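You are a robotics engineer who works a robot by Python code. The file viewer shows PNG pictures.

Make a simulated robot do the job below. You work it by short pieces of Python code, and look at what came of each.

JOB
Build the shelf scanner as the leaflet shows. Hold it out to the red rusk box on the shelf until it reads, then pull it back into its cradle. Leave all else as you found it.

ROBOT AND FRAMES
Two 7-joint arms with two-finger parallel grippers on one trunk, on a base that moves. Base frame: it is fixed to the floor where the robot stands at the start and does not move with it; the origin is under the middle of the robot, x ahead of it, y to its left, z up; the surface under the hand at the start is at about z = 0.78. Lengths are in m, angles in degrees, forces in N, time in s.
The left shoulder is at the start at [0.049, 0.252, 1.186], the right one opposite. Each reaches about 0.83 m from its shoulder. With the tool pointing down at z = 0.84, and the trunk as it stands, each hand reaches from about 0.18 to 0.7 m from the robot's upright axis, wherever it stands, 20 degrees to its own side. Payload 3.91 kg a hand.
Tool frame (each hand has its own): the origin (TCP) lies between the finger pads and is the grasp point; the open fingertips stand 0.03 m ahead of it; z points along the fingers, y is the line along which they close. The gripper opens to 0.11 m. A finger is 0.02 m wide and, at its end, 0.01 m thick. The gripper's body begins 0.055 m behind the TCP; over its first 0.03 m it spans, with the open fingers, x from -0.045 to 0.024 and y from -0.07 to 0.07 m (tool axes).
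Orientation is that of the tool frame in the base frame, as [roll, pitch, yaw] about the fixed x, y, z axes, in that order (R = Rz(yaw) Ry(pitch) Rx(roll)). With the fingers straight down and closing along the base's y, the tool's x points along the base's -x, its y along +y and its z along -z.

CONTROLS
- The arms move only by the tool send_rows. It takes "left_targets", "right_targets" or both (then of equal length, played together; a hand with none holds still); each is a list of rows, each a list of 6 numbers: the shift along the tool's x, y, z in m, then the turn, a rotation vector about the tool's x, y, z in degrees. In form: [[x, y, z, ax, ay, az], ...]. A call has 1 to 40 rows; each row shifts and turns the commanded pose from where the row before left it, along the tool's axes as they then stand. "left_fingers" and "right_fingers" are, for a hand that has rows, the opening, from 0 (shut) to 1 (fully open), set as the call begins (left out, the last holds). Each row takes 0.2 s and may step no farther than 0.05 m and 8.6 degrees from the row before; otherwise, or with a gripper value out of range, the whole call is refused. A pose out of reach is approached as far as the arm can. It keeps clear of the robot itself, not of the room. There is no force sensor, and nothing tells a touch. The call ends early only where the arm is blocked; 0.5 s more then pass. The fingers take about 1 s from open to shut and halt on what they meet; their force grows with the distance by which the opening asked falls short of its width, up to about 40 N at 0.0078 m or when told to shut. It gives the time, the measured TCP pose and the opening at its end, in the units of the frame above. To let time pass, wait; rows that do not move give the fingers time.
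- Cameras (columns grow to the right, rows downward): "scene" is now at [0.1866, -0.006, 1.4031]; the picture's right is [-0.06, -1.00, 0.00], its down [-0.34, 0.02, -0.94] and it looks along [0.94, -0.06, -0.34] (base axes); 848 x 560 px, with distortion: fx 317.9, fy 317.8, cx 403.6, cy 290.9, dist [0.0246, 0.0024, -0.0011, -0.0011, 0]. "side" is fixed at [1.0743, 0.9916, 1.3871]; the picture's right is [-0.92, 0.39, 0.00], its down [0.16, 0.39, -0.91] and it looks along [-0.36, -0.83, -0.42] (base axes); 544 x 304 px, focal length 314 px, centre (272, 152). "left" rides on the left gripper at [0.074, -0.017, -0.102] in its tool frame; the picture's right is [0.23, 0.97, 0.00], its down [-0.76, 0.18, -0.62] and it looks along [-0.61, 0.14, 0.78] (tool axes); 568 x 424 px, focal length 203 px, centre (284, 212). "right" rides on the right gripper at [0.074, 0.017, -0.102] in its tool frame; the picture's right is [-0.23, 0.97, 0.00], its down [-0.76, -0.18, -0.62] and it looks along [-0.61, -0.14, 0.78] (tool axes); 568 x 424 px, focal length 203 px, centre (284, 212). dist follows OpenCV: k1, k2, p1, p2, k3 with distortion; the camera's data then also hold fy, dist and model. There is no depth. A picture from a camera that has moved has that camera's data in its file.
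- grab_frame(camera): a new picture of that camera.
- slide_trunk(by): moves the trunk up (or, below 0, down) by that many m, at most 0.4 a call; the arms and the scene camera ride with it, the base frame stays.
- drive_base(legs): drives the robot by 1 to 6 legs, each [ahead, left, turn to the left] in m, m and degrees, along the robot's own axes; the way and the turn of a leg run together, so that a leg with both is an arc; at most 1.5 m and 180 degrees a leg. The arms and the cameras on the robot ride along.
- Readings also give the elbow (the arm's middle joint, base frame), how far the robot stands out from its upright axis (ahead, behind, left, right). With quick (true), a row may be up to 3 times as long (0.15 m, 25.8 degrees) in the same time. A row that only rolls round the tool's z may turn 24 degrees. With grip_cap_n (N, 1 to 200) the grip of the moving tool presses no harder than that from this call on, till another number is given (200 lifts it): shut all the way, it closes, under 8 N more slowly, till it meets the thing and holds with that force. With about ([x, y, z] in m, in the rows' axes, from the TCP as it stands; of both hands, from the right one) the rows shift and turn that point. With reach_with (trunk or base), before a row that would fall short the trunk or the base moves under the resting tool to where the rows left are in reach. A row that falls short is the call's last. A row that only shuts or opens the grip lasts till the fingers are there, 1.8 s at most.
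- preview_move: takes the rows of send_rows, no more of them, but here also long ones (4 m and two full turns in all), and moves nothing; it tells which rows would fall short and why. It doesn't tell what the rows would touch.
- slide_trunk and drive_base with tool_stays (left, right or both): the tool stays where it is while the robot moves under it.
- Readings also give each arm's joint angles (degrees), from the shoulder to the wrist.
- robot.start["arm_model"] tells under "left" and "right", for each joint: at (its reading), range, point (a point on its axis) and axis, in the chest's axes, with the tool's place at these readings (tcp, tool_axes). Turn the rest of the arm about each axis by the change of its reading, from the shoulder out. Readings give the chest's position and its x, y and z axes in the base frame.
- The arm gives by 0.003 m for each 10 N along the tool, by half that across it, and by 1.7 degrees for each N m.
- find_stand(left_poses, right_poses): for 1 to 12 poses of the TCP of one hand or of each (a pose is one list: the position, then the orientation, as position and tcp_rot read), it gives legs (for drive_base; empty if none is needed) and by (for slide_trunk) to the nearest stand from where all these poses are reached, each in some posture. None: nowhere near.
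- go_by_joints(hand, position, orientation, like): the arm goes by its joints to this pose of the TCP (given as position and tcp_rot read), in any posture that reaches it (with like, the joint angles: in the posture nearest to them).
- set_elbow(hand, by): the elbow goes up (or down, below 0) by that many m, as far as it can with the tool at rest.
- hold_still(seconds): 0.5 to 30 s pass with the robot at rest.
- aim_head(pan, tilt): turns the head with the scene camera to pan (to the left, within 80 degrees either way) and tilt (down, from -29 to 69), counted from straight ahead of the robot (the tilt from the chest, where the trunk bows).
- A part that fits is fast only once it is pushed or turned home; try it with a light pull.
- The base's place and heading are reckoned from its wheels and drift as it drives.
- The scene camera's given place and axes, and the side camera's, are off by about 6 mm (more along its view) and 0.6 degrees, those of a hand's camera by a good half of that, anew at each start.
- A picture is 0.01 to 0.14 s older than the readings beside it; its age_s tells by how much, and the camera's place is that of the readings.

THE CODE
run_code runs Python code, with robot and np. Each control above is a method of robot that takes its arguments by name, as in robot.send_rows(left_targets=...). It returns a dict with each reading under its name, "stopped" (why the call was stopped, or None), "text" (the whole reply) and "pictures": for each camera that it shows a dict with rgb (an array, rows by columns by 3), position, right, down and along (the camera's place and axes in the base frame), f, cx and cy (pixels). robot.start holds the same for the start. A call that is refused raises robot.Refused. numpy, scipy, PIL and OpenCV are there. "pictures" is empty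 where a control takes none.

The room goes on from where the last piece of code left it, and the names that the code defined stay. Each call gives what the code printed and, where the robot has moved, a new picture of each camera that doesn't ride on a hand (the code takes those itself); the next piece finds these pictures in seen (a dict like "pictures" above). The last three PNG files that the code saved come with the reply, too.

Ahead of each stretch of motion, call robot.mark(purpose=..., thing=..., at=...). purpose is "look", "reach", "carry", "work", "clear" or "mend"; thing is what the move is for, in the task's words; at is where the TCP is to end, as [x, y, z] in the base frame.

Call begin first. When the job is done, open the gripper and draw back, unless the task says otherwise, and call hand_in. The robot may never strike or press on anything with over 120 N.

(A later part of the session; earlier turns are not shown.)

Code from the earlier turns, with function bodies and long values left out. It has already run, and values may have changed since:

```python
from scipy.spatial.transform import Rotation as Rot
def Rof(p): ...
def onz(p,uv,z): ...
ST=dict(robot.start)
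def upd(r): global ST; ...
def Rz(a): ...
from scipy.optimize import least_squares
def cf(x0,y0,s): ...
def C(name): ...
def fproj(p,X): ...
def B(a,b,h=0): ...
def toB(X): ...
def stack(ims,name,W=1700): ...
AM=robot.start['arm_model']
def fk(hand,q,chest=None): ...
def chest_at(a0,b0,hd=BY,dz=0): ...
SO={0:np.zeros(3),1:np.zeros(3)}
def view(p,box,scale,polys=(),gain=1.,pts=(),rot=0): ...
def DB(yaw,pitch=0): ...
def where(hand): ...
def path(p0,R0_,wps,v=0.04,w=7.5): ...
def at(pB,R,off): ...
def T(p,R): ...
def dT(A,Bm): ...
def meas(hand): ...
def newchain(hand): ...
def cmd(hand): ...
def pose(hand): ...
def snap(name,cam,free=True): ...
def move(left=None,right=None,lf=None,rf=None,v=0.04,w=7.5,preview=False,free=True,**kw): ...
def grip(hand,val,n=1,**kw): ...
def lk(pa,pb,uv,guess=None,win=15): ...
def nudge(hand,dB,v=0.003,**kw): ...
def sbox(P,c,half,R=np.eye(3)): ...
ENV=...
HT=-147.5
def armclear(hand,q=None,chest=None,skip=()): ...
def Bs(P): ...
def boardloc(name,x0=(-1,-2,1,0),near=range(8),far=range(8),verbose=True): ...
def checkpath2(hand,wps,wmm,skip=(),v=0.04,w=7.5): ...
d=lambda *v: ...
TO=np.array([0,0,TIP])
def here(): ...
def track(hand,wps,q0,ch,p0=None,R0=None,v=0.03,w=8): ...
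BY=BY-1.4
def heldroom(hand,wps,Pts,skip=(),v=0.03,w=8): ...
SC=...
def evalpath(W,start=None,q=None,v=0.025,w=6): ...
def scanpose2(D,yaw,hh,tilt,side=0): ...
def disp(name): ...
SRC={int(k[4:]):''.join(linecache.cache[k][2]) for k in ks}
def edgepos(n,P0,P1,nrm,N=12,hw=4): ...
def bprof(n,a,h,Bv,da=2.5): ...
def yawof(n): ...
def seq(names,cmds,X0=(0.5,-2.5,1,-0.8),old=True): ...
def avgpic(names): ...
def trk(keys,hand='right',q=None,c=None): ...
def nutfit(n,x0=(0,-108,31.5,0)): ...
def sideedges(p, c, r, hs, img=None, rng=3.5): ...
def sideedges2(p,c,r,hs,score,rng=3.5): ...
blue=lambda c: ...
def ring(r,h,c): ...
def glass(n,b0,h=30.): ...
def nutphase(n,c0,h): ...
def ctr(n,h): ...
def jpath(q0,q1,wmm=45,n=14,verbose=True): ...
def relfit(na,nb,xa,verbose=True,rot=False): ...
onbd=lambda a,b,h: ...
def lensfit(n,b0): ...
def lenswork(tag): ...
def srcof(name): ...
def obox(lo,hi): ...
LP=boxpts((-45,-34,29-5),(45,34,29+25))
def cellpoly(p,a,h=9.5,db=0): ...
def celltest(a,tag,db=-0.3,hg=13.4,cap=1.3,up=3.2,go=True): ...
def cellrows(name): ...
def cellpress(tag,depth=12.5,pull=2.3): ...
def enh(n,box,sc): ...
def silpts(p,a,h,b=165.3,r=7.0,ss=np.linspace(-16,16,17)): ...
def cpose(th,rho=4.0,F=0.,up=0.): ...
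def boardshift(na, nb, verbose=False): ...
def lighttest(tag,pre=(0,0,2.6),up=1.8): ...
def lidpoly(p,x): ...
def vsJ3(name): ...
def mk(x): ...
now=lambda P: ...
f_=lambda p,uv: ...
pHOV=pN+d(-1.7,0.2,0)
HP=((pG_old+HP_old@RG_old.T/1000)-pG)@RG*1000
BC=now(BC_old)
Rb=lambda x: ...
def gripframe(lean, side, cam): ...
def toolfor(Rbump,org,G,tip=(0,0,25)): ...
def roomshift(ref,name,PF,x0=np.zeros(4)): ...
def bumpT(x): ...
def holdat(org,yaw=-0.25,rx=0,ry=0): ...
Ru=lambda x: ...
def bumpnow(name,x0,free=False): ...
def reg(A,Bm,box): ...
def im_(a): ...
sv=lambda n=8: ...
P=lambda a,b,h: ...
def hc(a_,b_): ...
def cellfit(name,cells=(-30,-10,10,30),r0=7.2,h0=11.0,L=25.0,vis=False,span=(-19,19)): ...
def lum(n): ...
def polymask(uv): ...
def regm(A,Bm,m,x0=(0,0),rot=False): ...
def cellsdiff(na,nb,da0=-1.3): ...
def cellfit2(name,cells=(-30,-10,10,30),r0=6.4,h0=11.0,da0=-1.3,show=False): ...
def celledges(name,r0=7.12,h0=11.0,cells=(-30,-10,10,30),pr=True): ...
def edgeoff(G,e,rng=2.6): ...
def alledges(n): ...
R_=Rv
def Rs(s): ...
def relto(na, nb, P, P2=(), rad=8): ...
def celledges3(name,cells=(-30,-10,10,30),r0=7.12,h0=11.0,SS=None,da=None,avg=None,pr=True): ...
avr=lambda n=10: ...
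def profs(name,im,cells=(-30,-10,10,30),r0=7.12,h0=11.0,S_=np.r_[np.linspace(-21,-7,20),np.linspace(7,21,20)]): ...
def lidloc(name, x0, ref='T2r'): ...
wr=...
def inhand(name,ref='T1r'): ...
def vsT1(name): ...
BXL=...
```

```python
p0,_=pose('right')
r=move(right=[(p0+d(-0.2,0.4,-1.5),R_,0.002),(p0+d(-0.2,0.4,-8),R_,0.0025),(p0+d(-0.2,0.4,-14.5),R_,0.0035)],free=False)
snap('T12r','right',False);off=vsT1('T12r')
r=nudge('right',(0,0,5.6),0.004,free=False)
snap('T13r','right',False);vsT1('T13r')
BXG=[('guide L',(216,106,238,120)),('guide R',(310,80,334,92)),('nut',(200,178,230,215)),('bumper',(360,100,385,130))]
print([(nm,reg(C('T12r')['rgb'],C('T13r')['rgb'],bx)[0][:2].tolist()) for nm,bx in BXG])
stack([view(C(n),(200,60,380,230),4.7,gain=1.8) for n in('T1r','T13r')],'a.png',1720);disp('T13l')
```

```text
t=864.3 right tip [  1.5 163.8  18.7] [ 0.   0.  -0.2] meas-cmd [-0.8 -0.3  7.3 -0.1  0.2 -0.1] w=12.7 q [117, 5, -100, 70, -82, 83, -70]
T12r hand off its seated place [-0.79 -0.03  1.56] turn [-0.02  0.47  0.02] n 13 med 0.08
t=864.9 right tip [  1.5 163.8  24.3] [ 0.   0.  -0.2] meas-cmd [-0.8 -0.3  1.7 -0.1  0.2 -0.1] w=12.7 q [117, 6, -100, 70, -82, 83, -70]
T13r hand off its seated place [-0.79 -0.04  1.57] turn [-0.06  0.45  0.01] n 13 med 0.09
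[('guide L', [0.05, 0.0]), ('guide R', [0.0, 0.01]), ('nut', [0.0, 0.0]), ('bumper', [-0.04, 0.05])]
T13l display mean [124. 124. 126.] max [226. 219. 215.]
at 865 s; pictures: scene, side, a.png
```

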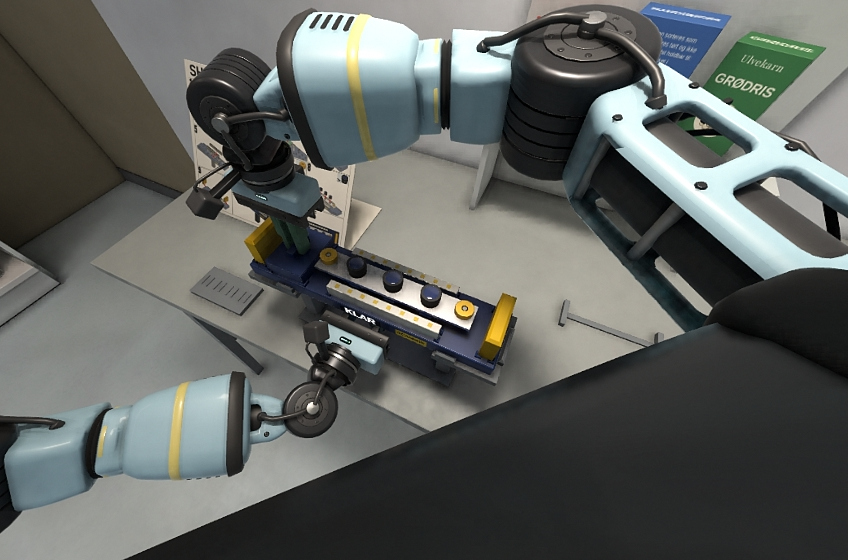

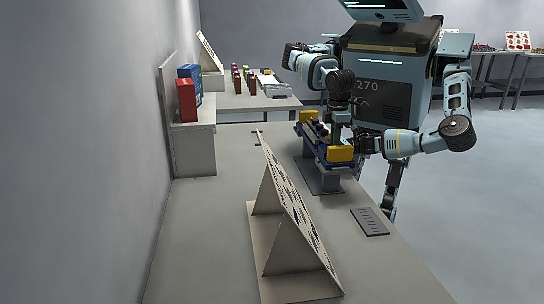

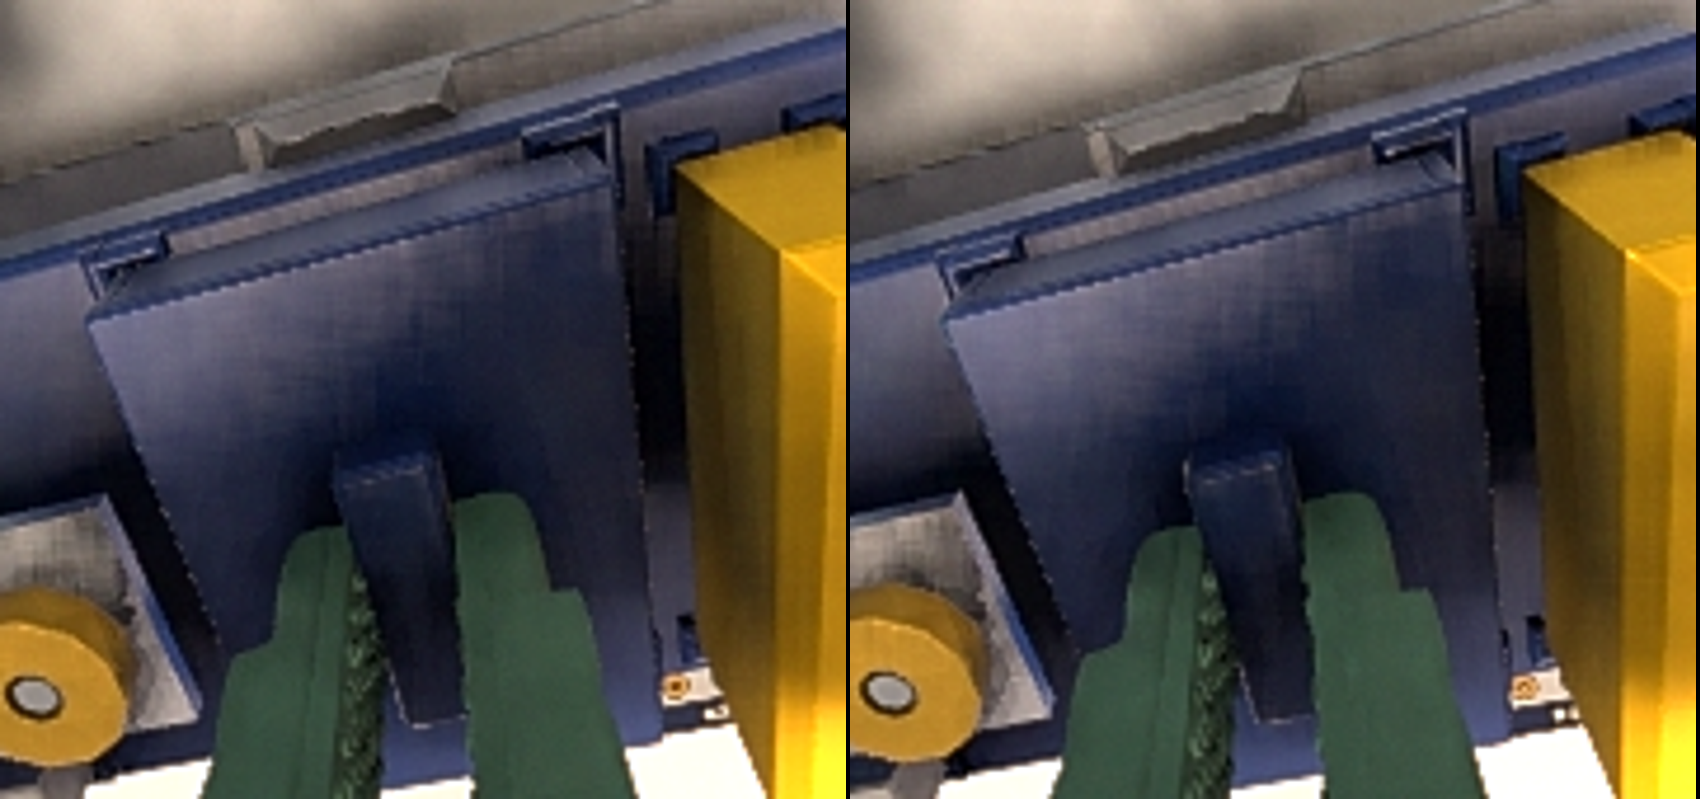

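```python
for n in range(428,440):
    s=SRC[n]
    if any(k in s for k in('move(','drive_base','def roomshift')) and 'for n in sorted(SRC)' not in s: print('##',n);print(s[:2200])
view(C('T13l'),(150,150,450,280),4,gain=1.0).save('a.png')
```

```text
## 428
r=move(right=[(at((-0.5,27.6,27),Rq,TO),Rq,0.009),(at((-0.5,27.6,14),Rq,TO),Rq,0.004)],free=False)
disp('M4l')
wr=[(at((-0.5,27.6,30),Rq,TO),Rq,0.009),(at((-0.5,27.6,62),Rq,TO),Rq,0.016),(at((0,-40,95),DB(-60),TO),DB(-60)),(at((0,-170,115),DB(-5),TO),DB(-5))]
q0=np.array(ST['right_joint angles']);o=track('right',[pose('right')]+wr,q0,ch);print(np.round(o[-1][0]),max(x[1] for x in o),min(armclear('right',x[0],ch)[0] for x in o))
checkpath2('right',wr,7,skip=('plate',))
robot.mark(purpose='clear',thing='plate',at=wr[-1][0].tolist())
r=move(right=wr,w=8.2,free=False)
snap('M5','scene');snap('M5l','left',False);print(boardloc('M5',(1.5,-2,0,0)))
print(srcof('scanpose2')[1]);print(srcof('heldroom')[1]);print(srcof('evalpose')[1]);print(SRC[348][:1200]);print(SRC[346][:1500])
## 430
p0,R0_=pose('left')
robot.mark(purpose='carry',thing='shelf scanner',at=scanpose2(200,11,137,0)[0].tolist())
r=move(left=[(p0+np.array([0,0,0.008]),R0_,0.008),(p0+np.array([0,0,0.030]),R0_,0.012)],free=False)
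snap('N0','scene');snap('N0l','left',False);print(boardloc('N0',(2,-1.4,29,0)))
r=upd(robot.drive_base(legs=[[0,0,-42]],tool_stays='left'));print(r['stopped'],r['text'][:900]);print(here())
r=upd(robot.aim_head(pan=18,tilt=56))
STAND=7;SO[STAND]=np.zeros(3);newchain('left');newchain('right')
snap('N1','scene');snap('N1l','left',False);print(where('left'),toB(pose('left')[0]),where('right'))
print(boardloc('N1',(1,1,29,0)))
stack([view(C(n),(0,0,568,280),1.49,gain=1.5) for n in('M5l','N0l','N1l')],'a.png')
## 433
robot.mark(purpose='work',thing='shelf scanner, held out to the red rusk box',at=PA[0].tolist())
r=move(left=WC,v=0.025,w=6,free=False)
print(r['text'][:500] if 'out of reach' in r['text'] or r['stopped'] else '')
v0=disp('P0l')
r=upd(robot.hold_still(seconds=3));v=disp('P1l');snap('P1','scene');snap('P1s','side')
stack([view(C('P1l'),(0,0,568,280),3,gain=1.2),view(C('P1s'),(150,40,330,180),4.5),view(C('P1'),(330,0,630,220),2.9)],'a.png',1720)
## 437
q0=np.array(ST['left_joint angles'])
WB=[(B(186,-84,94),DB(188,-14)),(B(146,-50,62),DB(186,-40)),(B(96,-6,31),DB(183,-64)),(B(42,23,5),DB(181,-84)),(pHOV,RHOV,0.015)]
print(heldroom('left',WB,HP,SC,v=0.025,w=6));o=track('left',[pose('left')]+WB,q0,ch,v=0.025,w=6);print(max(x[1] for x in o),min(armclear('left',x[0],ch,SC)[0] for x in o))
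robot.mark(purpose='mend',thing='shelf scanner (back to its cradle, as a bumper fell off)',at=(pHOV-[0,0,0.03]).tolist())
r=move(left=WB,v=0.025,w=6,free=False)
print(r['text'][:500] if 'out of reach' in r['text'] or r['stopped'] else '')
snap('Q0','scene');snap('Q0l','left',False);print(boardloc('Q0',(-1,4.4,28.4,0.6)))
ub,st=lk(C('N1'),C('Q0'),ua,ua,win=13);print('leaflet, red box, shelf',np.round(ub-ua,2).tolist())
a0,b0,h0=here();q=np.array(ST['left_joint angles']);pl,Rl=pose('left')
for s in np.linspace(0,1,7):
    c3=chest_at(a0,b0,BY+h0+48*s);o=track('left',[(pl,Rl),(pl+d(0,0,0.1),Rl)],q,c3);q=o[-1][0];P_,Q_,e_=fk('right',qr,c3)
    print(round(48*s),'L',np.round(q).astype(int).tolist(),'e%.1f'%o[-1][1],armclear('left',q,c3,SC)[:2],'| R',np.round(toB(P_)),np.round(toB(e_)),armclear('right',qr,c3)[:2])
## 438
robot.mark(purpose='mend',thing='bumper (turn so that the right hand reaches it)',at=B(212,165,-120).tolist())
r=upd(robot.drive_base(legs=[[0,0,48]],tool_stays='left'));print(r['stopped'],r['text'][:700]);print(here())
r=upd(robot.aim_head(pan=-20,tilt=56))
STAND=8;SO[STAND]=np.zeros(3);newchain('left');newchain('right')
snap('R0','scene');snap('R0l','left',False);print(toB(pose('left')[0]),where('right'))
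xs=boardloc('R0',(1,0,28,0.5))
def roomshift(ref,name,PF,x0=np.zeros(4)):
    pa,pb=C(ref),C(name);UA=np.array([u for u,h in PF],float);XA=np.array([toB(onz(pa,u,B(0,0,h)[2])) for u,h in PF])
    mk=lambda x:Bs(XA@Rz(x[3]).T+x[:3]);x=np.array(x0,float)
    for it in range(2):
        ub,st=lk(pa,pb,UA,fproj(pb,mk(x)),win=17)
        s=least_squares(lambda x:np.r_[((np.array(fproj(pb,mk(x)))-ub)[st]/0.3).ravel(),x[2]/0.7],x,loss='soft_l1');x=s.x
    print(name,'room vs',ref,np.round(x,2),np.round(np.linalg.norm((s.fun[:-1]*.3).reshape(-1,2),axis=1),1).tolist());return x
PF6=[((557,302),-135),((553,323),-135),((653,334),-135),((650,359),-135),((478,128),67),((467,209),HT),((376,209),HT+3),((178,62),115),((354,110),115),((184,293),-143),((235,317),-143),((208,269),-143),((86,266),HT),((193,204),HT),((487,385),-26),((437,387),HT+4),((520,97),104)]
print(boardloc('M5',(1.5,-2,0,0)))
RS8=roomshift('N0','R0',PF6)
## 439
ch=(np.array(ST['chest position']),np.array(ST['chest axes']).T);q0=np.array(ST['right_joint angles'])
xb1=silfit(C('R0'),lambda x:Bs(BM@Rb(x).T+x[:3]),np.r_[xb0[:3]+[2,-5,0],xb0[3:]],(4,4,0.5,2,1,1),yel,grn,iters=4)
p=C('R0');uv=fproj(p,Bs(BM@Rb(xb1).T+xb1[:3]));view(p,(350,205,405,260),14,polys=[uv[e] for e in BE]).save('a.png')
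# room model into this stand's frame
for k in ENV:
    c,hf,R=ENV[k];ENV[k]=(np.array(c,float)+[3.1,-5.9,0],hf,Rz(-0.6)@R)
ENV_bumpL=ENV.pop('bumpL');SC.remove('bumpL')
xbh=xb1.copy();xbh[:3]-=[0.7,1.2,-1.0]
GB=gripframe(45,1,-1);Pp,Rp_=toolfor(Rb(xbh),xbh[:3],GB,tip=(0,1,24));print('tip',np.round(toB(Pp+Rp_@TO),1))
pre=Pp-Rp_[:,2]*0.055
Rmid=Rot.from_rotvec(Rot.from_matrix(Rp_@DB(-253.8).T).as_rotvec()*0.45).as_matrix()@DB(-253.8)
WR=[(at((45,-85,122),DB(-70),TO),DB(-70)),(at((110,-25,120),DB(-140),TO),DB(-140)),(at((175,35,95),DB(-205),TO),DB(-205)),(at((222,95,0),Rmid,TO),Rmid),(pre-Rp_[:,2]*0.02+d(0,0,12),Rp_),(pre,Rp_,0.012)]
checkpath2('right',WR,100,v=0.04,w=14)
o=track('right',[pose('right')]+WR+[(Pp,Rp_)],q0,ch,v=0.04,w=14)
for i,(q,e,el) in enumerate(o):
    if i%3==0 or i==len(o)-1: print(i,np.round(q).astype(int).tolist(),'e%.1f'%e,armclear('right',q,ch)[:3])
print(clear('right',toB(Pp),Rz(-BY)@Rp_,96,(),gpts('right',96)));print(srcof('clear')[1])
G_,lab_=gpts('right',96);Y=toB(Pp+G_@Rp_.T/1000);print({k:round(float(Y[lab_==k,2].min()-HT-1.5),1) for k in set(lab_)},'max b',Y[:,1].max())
at 865 s; pictures: a.png
```

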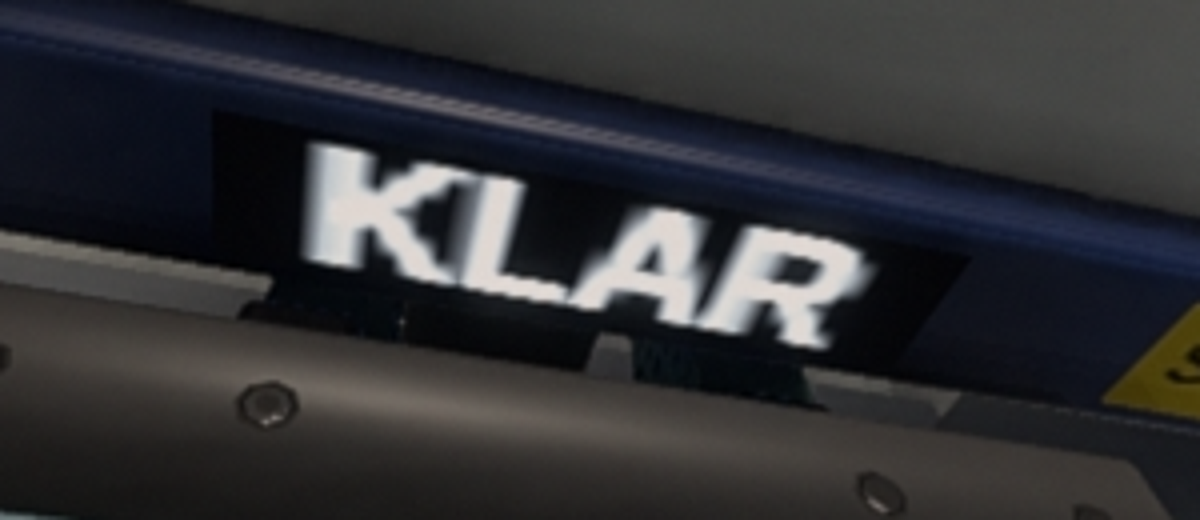

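```python
ch=(np.array(ST['chest position']),np.array(ST['chest axes']).T)
wr=[(at((1.5,163.8,40),R_,TO),R_,0.009),(at((1.5,160,68),R_,TO),R_,0.018),(at((0,60,100),DB(-2),TO),DB(-2)),(at((0,-150,115),DB(-5),TO),DB(-5))]
q0=np.array(ST['right_joint angles']);o=track('right',[pose('right')]+wr,q0,ch);qr=o[-1][0];print(np.round(qr),max(x[1] for x in o),min(armclear('right',x[0],ch)[0] for x in o))
checkpath2('right',wr,27,skip=('rib','cells'))
a0,b0,h0=here();q=np.array(ST['left_joint angles']);pl,Rl=pose('left');pl=pl+[0,0,0.03]
for s in np.linspace(0,1,5):
    c3=chest_at(a0,b0,BY+h0-48*s);o=track('left',[(pl,Rl),(pl+d(0,0,0.1),Rl)],q,c3);q=o[-1][0];P_,Q_,e_=fk('right',qr,c3)
    print(round(48*s),'L',np.round(q).astype(int).tolist(),'e%.1f'%o[-1][1],armclear('left',q,c3,SC)[:2],'| R',np.round(toB(P_)),np.round(toB(e_)),armclear('right',qr,c3)[:2])
robot.mark(purpose='clear',thing='battery lid',at=wr[-1][0].tolist())
grip('right',0.25)
r=move(right=wr,free=False)
disp('T14l');snap('T14','scene');print(boardloc('T14',(3,-3,0,0)),np.round(dT(cmd('left'),meas('left')),1))
```

```text
[135.  56. -98. 138. -72.  88. -48.] 0.003297950607815506 152
least room 17.5 bumpL finger row 0 of 13 [17, 19, 21, 31, 40, 45, 54, 58, 61, 63, 66, 62, 64]
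0 L [82, 21, -108, 108, -48, -53, -71] e0.0 (133, 'cradleL2') | R [   0. -150.  151.] [ 159. -414.  340.] (237, 'bumpR')
12 L [78, 33, -106, 117, -50, -61, -73] e0.0 (130, 'cradleL2') | R [   9. -230.  151.] [ 109. -522.  340.] (252, 'bumpR')
24 L [73, 45, -105, 125, -53, -70, -74] e0.0 (118, 'cradleL2') | R [   0. -310.  151.] [  38. -616.  340.] (277, 'bumpR')
36 L [67, 56, -104, 131, -58, -79, -72] e0.0 (106, 'cradleL2') | R [ -24. -386.  151.] [ -51. -694.  340.] (316, 'bumpR')
48 L [58, 66, -104, 137, -64, -89, -69] e0.0 (92, 'cradleL2') | R [ -65. -456.  151.] [-155. -752.  340.] (362, 'bumpR')
t=865.5 right grip w=27.5 meas-cmd [-0.  -0.7  2.   0.   0.  -0.1] None
t=868.6 right tip [   0. -150.  115.] [ 0.  0. -5.] meas-cmd [-1.6 -2.6 -0.1  0.2 -0.3  0.3] w=27.5 q [131, 57, -94, 139, -74, 90, -47]
T14l display mean [136. 137. 139.] max [247. 240. 237.]
T14 board [ 3.14 -1.92 -1.   -0.19] 8 8 med 0.05
[ 3.1447 -1.9234 -1.0044 -0.1863] [ 0.2 -0.8  0.5  0.1  0.2  0.1]
at 869 s; pictures: scene, side
```

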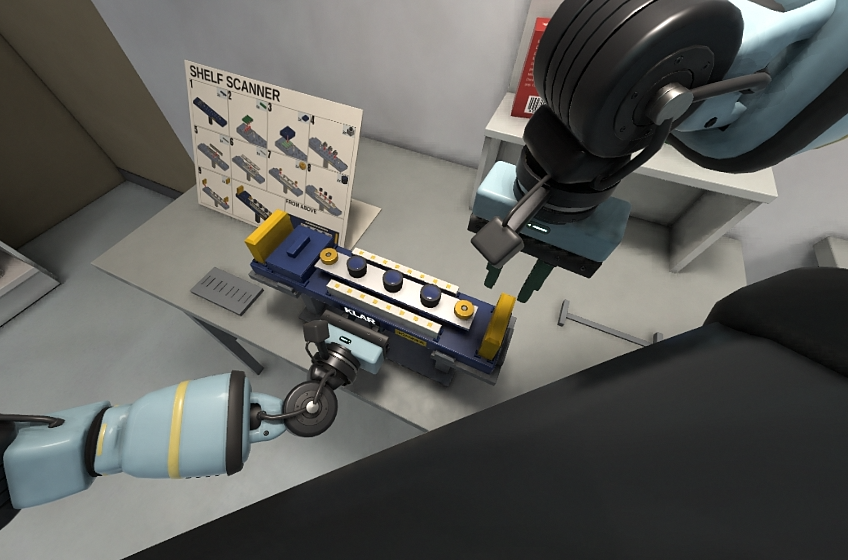

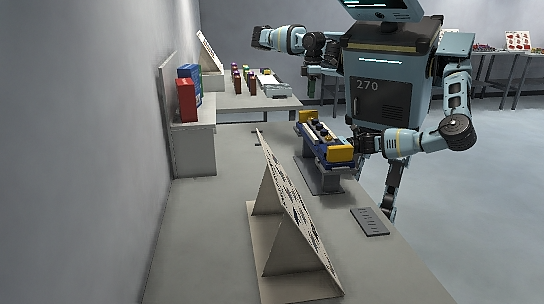

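```python
p0,R0_=pose('left');pSEAT8=(p0.copy(),R0_.copy())
robot.mark(purpose='carry',thing='shelf scanner',at=scanpose2(160,11,114,0)[0].tolist())
r=move(left=[(p0+np.array([0,0,0.008]),R0_,0.008),(p0+np.array([0,0,0.030]),R0_,0.012)],free=False)
snap('U0','scene');print(boardloc('U0',(3,-2,29,0)))
r=upd(robot.drive_base(legs=[[0,0,-47]],tool_stays='left'));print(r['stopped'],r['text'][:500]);print(here())
r=upd(robot.aim_head(pan=18,tilt=56))
STAND=9;SO[STAND]=np.zeros(3);newchain('left');newchain('right')
snap('U1','scene');disp('U1l');print(where('left'),toB(pose('left')[0]),where('right'))
xs9=boardloc('U1',(1,1,29,0));print(boardloc('N1',(1,1,29,0)),boardloc('Q0',(-1,4.4,28.4,0.6)),toB(pHOV))
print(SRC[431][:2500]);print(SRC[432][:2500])
```

```text
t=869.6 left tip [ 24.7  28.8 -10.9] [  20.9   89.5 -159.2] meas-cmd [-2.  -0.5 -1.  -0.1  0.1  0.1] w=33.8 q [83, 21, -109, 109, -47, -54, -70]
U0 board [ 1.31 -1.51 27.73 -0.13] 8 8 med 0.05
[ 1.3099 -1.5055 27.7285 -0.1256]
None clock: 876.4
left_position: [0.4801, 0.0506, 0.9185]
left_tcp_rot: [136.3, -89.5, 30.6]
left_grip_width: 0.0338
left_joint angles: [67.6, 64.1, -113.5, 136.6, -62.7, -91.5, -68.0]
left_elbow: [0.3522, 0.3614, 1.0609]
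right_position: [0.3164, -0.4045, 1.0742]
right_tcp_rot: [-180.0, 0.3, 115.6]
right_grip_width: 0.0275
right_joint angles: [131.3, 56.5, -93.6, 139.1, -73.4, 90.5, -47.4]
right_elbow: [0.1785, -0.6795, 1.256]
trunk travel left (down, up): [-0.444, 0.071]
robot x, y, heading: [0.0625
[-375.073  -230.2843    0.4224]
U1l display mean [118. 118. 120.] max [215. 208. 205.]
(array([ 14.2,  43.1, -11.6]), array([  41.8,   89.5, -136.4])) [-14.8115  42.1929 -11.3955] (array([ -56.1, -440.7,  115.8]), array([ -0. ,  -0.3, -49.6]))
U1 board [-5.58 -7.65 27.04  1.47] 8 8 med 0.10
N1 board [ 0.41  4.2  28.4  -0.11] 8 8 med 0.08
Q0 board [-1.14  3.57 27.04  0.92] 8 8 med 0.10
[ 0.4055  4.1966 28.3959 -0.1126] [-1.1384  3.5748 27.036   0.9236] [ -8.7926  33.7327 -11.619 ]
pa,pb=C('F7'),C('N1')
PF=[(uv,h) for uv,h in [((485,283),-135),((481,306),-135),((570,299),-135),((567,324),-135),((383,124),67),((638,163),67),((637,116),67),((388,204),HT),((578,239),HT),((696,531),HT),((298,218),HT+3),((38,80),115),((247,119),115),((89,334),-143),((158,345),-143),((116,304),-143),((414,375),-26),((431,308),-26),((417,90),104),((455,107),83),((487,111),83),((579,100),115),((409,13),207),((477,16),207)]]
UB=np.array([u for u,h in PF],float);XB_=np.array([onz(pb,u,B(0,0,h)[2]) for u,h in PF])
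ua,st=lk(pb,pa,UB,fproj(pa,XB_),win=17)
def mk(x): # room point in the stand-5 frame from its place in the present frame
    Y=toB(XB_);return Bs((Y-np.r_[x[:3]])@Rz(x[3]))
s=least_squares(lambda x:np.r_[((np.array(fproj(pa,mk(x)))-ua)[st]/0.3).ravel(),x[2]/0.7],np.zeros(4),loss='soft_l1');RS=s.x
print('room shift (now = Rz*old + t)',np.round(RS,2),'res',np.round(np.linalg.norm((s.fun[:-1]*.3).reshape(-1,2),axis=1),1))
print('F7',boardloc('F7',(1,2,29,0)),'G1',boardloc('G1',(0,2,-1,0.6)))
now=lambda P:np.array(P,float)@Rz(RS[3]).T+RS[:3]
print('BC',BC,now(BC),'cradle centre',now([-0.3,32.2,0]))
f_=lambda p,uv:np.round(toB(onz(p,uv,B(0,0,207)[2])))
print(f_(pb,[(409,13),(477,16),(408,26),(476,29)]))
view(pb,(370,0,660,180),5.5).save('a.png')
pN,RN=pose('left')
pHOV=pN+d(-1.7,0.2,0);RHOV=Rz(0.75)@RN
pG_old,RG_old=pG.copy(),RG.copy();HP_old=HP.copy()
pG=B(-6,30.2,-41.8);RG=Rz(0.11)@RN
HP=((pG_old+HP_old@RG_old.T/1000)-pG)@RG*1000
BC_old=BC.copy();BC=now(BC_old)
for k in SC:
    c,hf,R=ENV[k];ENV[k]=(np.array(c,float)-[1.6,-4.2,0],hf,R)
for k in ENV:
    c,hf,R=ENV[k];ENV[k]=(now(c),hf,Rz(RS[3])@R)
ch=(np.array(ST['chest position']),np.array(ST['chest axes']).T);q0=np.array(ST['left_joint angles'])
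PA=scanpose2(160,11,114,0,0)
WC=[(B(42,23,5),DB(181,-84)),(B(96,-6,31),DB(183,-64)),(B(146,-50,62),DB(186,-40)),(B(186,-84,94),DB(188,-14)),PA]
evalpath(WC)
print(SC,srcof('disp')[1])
at 878 s; pictures: scene, side
```

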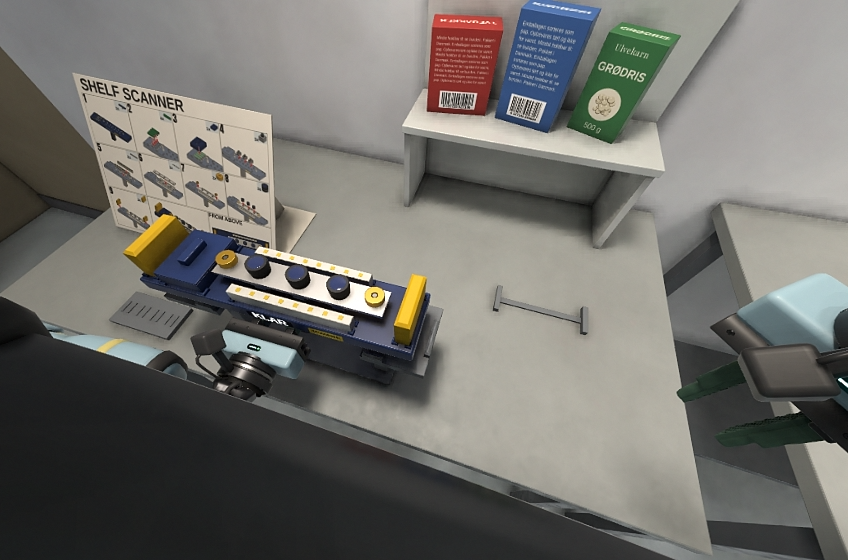

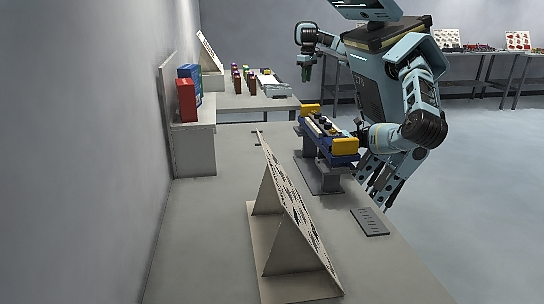

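```python
PF7=[((485,283),-135),((481,306),-135),((570,299),-135),((567,324),-135),((383,124),67),((638,163),67),((637,116),67),((388,204),HT),((578,239),HT),((696,531),HT),((298,218),HT+3),((38,80),115),((247,119),115),((89,334),-143),((116,304),-143),((414,375),-26),((431,308),-26),((417,90),104),((455,107),83),((487,111),83),((579,100),115),((409,13),207),((477,16),207)]
RS9=roomshift('N1','U1',PF7)
xs9=boardloc('U1',(-8,15,28,1.4))
now=lambda P:np.array(P,float)@Rz(RS9[3]).T+RS9[:3]
BC7=BC.copy();BC=now(BC7);print('barcode',BC,'seat',now([-0.9,4.4,-1.1]),0.64+RS9[3])
for k in ENV:
    c,hf,R=ENV[k];ENV[k]=(now(np.array(c,float)-[3.1,-5.9,0]),hf,Rz(RS9[3]+0.6)@R)
if 'bumpL' not in SC: SC.append('bumpL')
pN,RN=pose('left');mN=meas('left');print('hand',toB(pN),toB(mN[:3,3]))
# hand's pose for the scanner centred over its cradle
seat9=now([-0.9,4.4,-1.1]);yaw9=0.64+RS9[3];dy=yaw9-xs9[3]
relG=Rz(-xs9[3])@(toB(mN[:3,3])-xs9[:3]);print('hand in scanner',relG,'earlier',toB(pHOV)-np.array([-1.14,3.57,27.04]))
pHOV9=B(*(seat9+[0,0,29.5]+Rz(yaw9)@relG));RHOV9=Rz(dy)@RN;print('hover',toB(pHOV9),dy)
ch=(np.array(ST['chest position']),np.array(ST['chest axes']).T);q0=np.array(ST['left_joint angles'])
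PA=scanpose2(160,11+RS9[3],114,0,0)
WC=[(B(*now((42,23,5))),DB(181,-84)),(B(*now((96,-6,31))),DB(183,-64)),(B(*now((146,-50,62))),DB(186,-40)),(B(*now((186,-84,94))),DB(188,-14)),PA]
evalpath(WC)
p=C('U1');view(p,(380,0,700,180),5,pts=fproj(p,Bs(np.array([BC])))).save('a.png')
```

```text
U1 room vs N1 [ 0.67 -0.82 -0.12 -0.16] [0.4, 0.1, 0.4, 0.3, 0.3, 0.1, 0.4, 0.3, 0.6, 0.4, 0.1, 1.0, 0.3, 2.4, 17.0, 0.7, 7.7, 0.1, 0.2, 0.3, 0.0, 0.2, 0.2]
U1 board [-7.07 13.11 28.07  1.76] 8 8 med 0.06
barcode [465.8671 -94.2966  93.3199] seat [-0.2221  3.5848 -1.2157] 0.4820711719902407
hand [-14.8115  42.1929 -11.3955] [-14.8115  42.1929 -11.3955]
hand in scanner [ -6.8431  29.3066 -39.4673] earlier [ -7.6526  30.1627 -38.659 ]
hover [ -7.3115  32.8328 -11.183 ] -1.2734700710284441
[-15.  42. -11.] [66, 64, -111, 137, -63, -91, -68] e0.0 held 16 lipL | grip 54 cradleL2 body | arm (100, 'cradleL2', 8)
[ 4. 35. -6.] [67, 64, -108, 137, -58, -88, -70] e0.0 held 20 cradleR | grip 59 cradleL2 body | arm (89, 'cradleL2', 8)
[24. 29. -1.] [68, 63, -105, 137, -52, -85, -73] e0.0 held 25 cradleR | grip 52 pillarR body | arm (80, 'cradleL2', 8)
[42. 22.  5.] [70, 62, -102, 137, -45, -83, -75] e0.0 held 31 cradleR | grip 46 pillarR body | arm (74, 'cradleL2', 8)
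[56. 15. 11.] [73, 61, -99, 138, -36, -82, -79] e0.0 held 38 cradleR | grip 42 pillarR body | arm (75, 'cradleL2', 7)
[70.  7. 18.] [76, 59, -96, 138, -25, -82, -82] e0.0 held 48 cradleR | grip 42 pillarR body | arm (80, 'cradleL2', 7)
[83.  0. 24.] [79, 58, -93, 138, -14, -83, -85] e0.0 held 59 cradleL2 | grip 46 cradleR body | arm (88, 'cradleL2', 6)
[96. -7. 31.] [82, 55, -90, 137, -3, -83, -88] e0.0 held 51 leaflet | grip 51 cradleR body | arm (97, 'cradleL2', 6)
[107. -16.  37.] [85, 53, -88, 135, 6, -85, -91] e0.0 held 45 leaflet | grip 56 cradleR motor | arm (107, 'cradleL2', 5)
[117. -25.  43.] [88, 50, -85, 133, 15, -86, -93] e0.0 held 38 leaflet | grip 59 cradleR motor | arm (118, 'cradleL2', 5)
[127. -34.  49.] [91, 48, -83, 129, 24, -87, -95] e0.0 held 35 leaflet | grip 66 cradleR motor | arm (128, 'cradleL2', 2)
[137. -42.  56.] [93, 45, -82, 126, 32, -88, -97] e0.0 held 32 leaflet | grip 76 cradleR motor | arm (133, 'lipL', 21)
[146. -51.  62.] [96, 42, -81, 121, 40, -89, -98] e0.0 held 35 leaflet | grip 89 cradleR motor | arm (139, 'lipL', 21)
[155. -58.  68.] [98, 40, -80, 117, 47, -90, -101] e0.0 held 40 leaflet | grip 99 table tip | arm (147, 'lipL', 21)
[162. -65.  75.] [100, 38, -79, 112, 54, -91, -103] e0.0 held 46 leaflet | grip 99 table tip | arm (156, 'cradleL2', 21)
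[170. -72.  81.] [102, 35, -79, 106, 61, -91, -105] e0.0 held 53 leaflet | grip 99 table tip | arm (165, 'cradleL2', 21)
[178. -79.  87.] [105, 32, -79, 100, 67, -92, -108] e0.0 held 60 leaflet | grip 99 table tip | arm (175, 'cradleL2', 21)
[187. -86.  94.] [107, 29, -79, 93, 73, -93, -111] e0.0 held 66 leaflet | grip 99 table tip | arm (185, 'cradleL2', 21)
[198. -94. 102.] [109, 26, -80, 86, 78, -95, -114] e0.0 held 67 shelf | grip 99 table tip | arm (196, 'cradleL2', 21)
[ 209. -102.  111.] [111, 22, -81, 77, 83, -96, -117] e0.0 held 56 shelf | grip 99 table tip | arm (208, 'cradleL2', 21)
[ 221. -110.  119.] [113, 18, -82, 67, 88, -98, -120] e0.0 held 45 shelf | grip 99 table tip | arm (220, 'red', 11)
at 878 s; pictures: a.png
```

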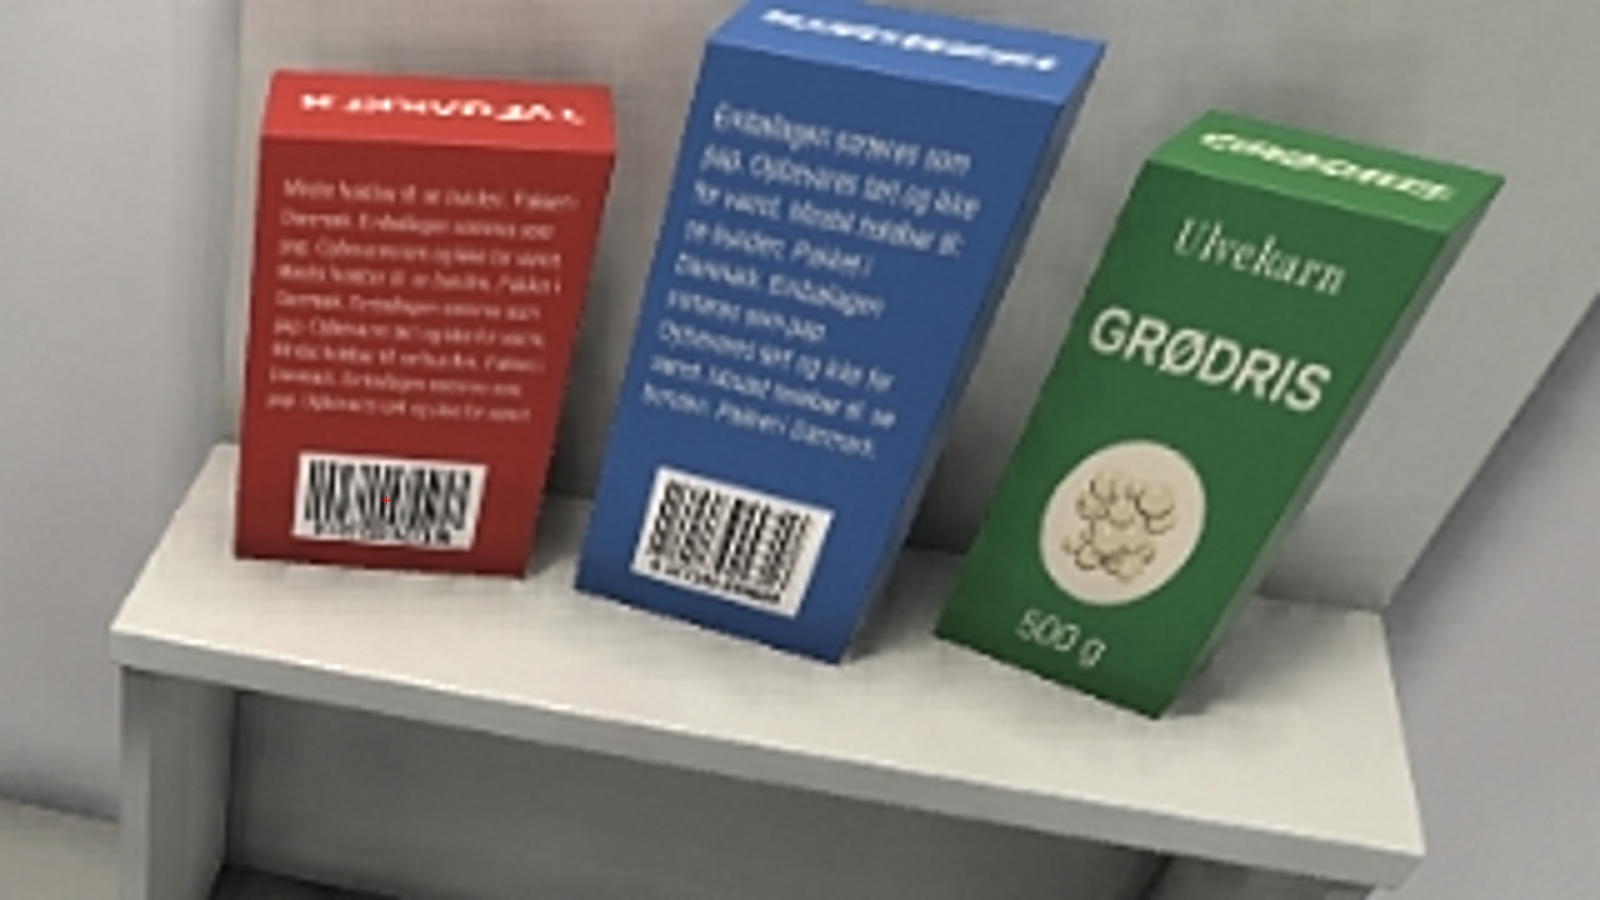

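```python
print(np.array(AM['left']['range']).round().tolist())
r=move(left=WC,v=0.025,w=6,preview=True)
robot.mark(purpose='work',thing='shelf scanner, held out to the red rusk box',at=PA[0].tolist())
r=move(left=WC,v=0.025,w=6,free=False)
print(r['text'][:500] if 'out of reach' in r['text'] or r['stopped'] else '')
disp('V0l')
r=upd(robot.hold_still(seconds=1.5));disp('V1l');snap('V1','scene');snap('V1s','side')
stack([view(C('V0l'),(150,150,450,280),2.8),view(C('V1l'),(150,150,450,280),2.8),view(C('V1s'),(150,40,330,180),4.5),view(C('V1'),(330,0,630,220),2.9)],'a.png',1720)
```

```text
[[-66.0, 170.0], [-23.0, 147.0], [-147.0, 147.0], [2.0, 144.0], [-164.0, 164.0], [-115.0, 115.0], [-172.0, 172.0]]
20 rows: every row is in reach
t=882.3 left tip [ 220.7 -110.2   90.3] [   0.    -0.  -169.2] meas-cmd [ 0.3 -0.8  1.7 -0.  -0.4  0.3] w=33.8 q [110, 17, -75, 67, 82, -102, -120]

V0l display mean [109. 111. 115.] max [233. 228. 226.]
V1l display mean [93. 95. 98.] max [199. 195. 195.]
at 884 s; pictures: scene, side, a.png
```

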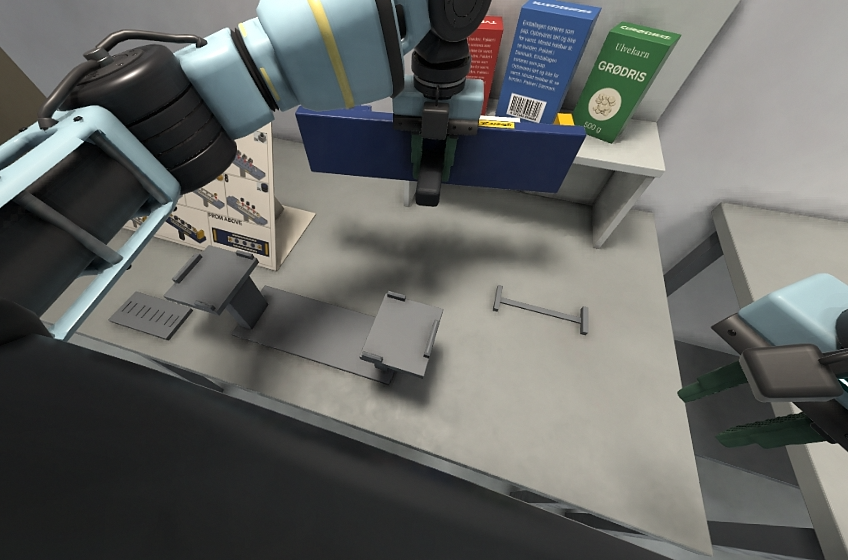

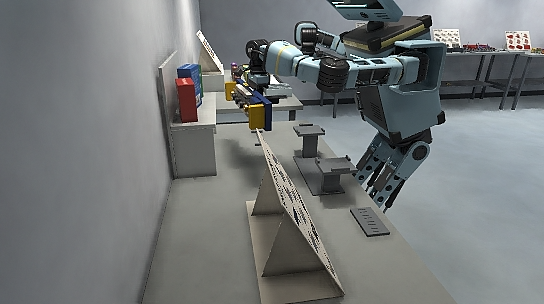

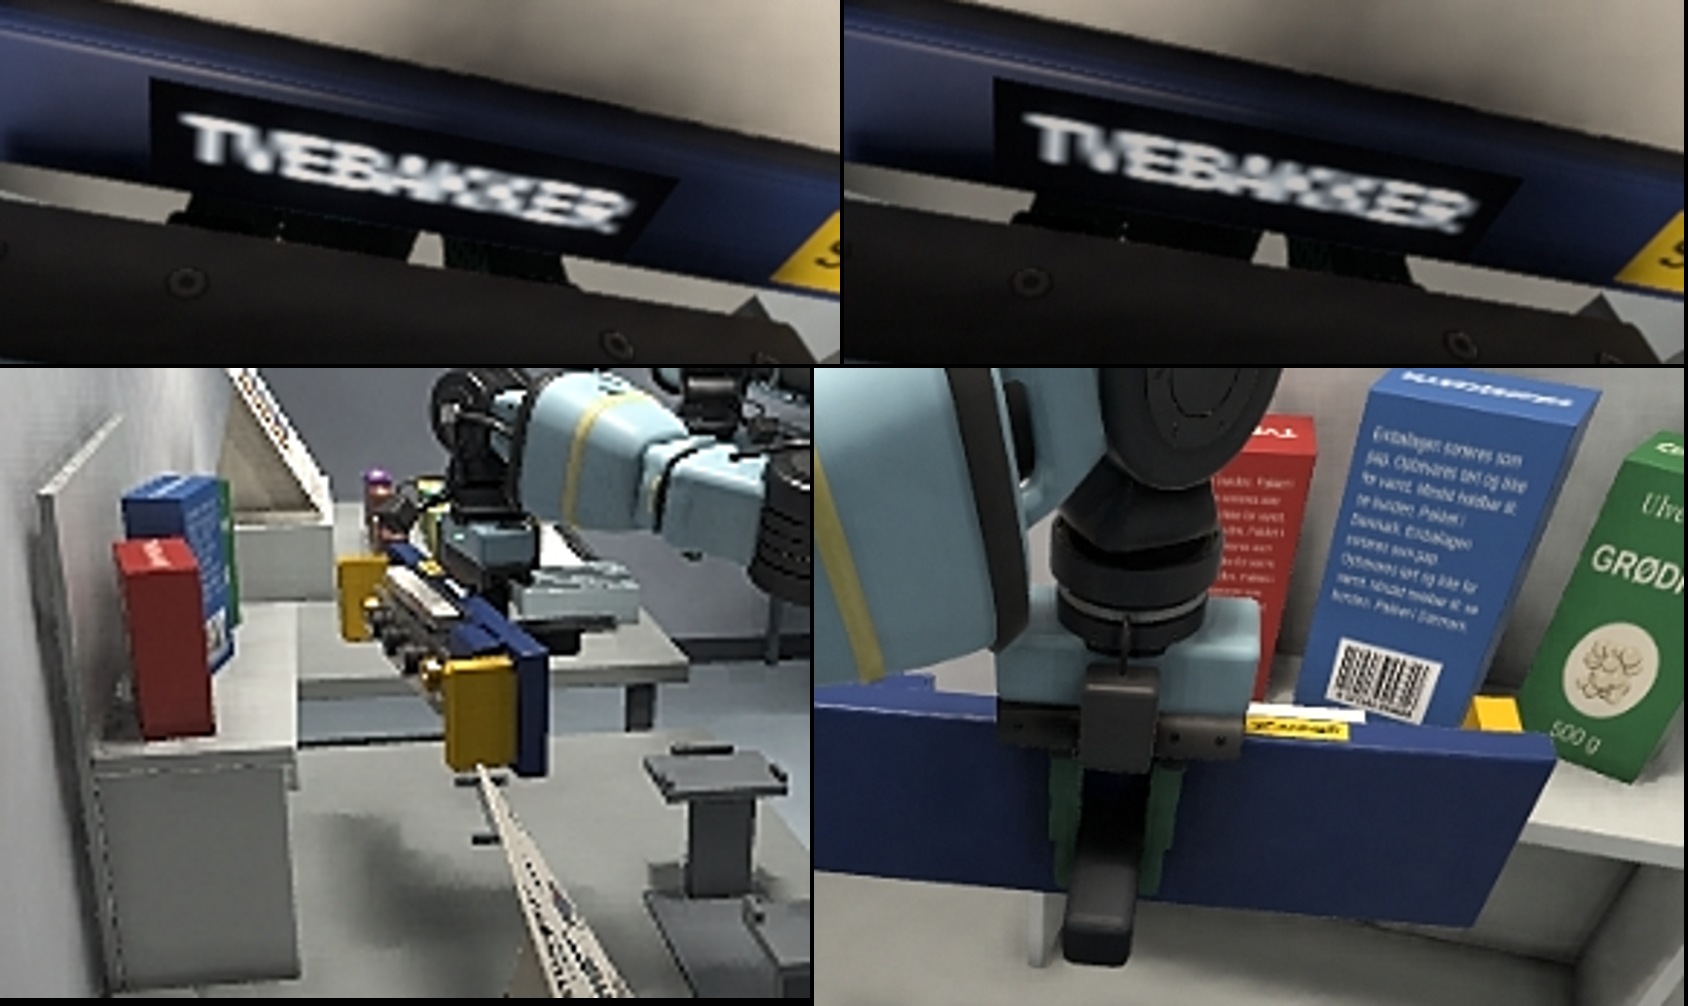

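```python
PFc=[((144,291),-26),((196,261),-26),((237,274),-26),((205,322),-26),((372,295),-20),((389,298),-20),((431,308),-26),((414,375),-26),((346,353),-20),((366,362),-20)]
try: print(roomshift('P1','V1',PFc,RS9))
except Exception as e: print(e)
q0=np.array(ST['left_joint angles']);ch=(np.array(ST['chest position']),np.array(ST['chest axes']).T)
WB=WC[-2::-1]+[(pHOV9,RHOV9,0.015)]
print(heldroom('left',WB,HP,SC,v=0.025,w=6));o=track('left',[pose('left')]+WB,q0,ch,v=0.025,w=6);print(max(x[1] for x in o),min(armclear('left',x[0],ch,SC)[0] for x in o))
robot.mark(purpose='carry',thing='shelf scanner, back into its cradle',at=(pHOV9-[0,0,0.0295]).tolist())
r=move(left=WB,v=0.025,w=6,free=False)
print(r['text'][:500] if 'out of reach' in r['text'] or r['stopped'] else '')
snap('W0','scene');disp('W0l');xw=boardloc('W0',(0,3.6,28.3,0.5));print('seat',seat9,yaw9)
print(SRC[348][:1200])
stack([view(C('W0'),(100,190,470,420),4.5,gain=1.3),view(C('W0l'),(150,150,450,280),2.8)],'a.png',1720)
```

```text
V1 room vs P1 [ 0.61 -0.86 -0.2  -0.08] [0.2, 0.1, 0.0, 0.4, 0.4, 0.1, 0.3, 0.2, 0.3, 0.6]
[ 0.6091 -0.8564 -0.2026 -0.0795]
[(56, 'shelf'), (68, 'shelf'), (67, 'leaflet'), (60, 'leaflet'), (53, 'leaflet'), (47, 'leaflet'), (40, 'leaflet'), (35, 'leaflet'), (33, 'leaflet'), (35, 'leaflet'), (39, 'leaflet'), (45, 'leaflet'), (52, 'leaflet'), (59, 'cradleL2'), (48, 'cradleR'), (39, 'cradleR'), (31, 'cradleR'), (26, 'cradleR'), (23, 'cradleR'), (20, 'cradleR'), (16, 'lipL')]
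0.003138429452450504 73
t=888.4 left tip [ 21.7  33.1 -11.4] [  41.8   89.5 -137.7] meas-cmd [-1.   0.3  0.2  0.2 -0.  -0.1] w=33.8 q [69, 63, -113, 136, -62, -91, -69]

W0l display mean [101. 103. 107.] max [223. 218. 217.]
W0 board [-1.04  3.17 28.4   0.46] 8 8 med 0.05
seat [-0.2221  3.5848 -1.2157] 0.4820711719902407
r=move(left=[(pG2+d(0,0.8,6),RG2,0.007),(pG2+d(0,0.8,-0.5),RG2,0.0035)],free=False)
snap('G1','scene');snap('G1l','left',False);XB=boardloc('G1',(0,2,-1,0.6));disp('G1m')
view(C('G1'),(100,200,460,400),4.5).save('a.png')
for f in ['turn','stroke2','windback','rollpath','lensheld','lensnow','lensh','handgap','legs','ride','here','chest_at']:
    print(inspect.getsource(globals()[f]))
print(SRC[234]);print(here())
at 888 s; pictures: scene, side, a.png
```

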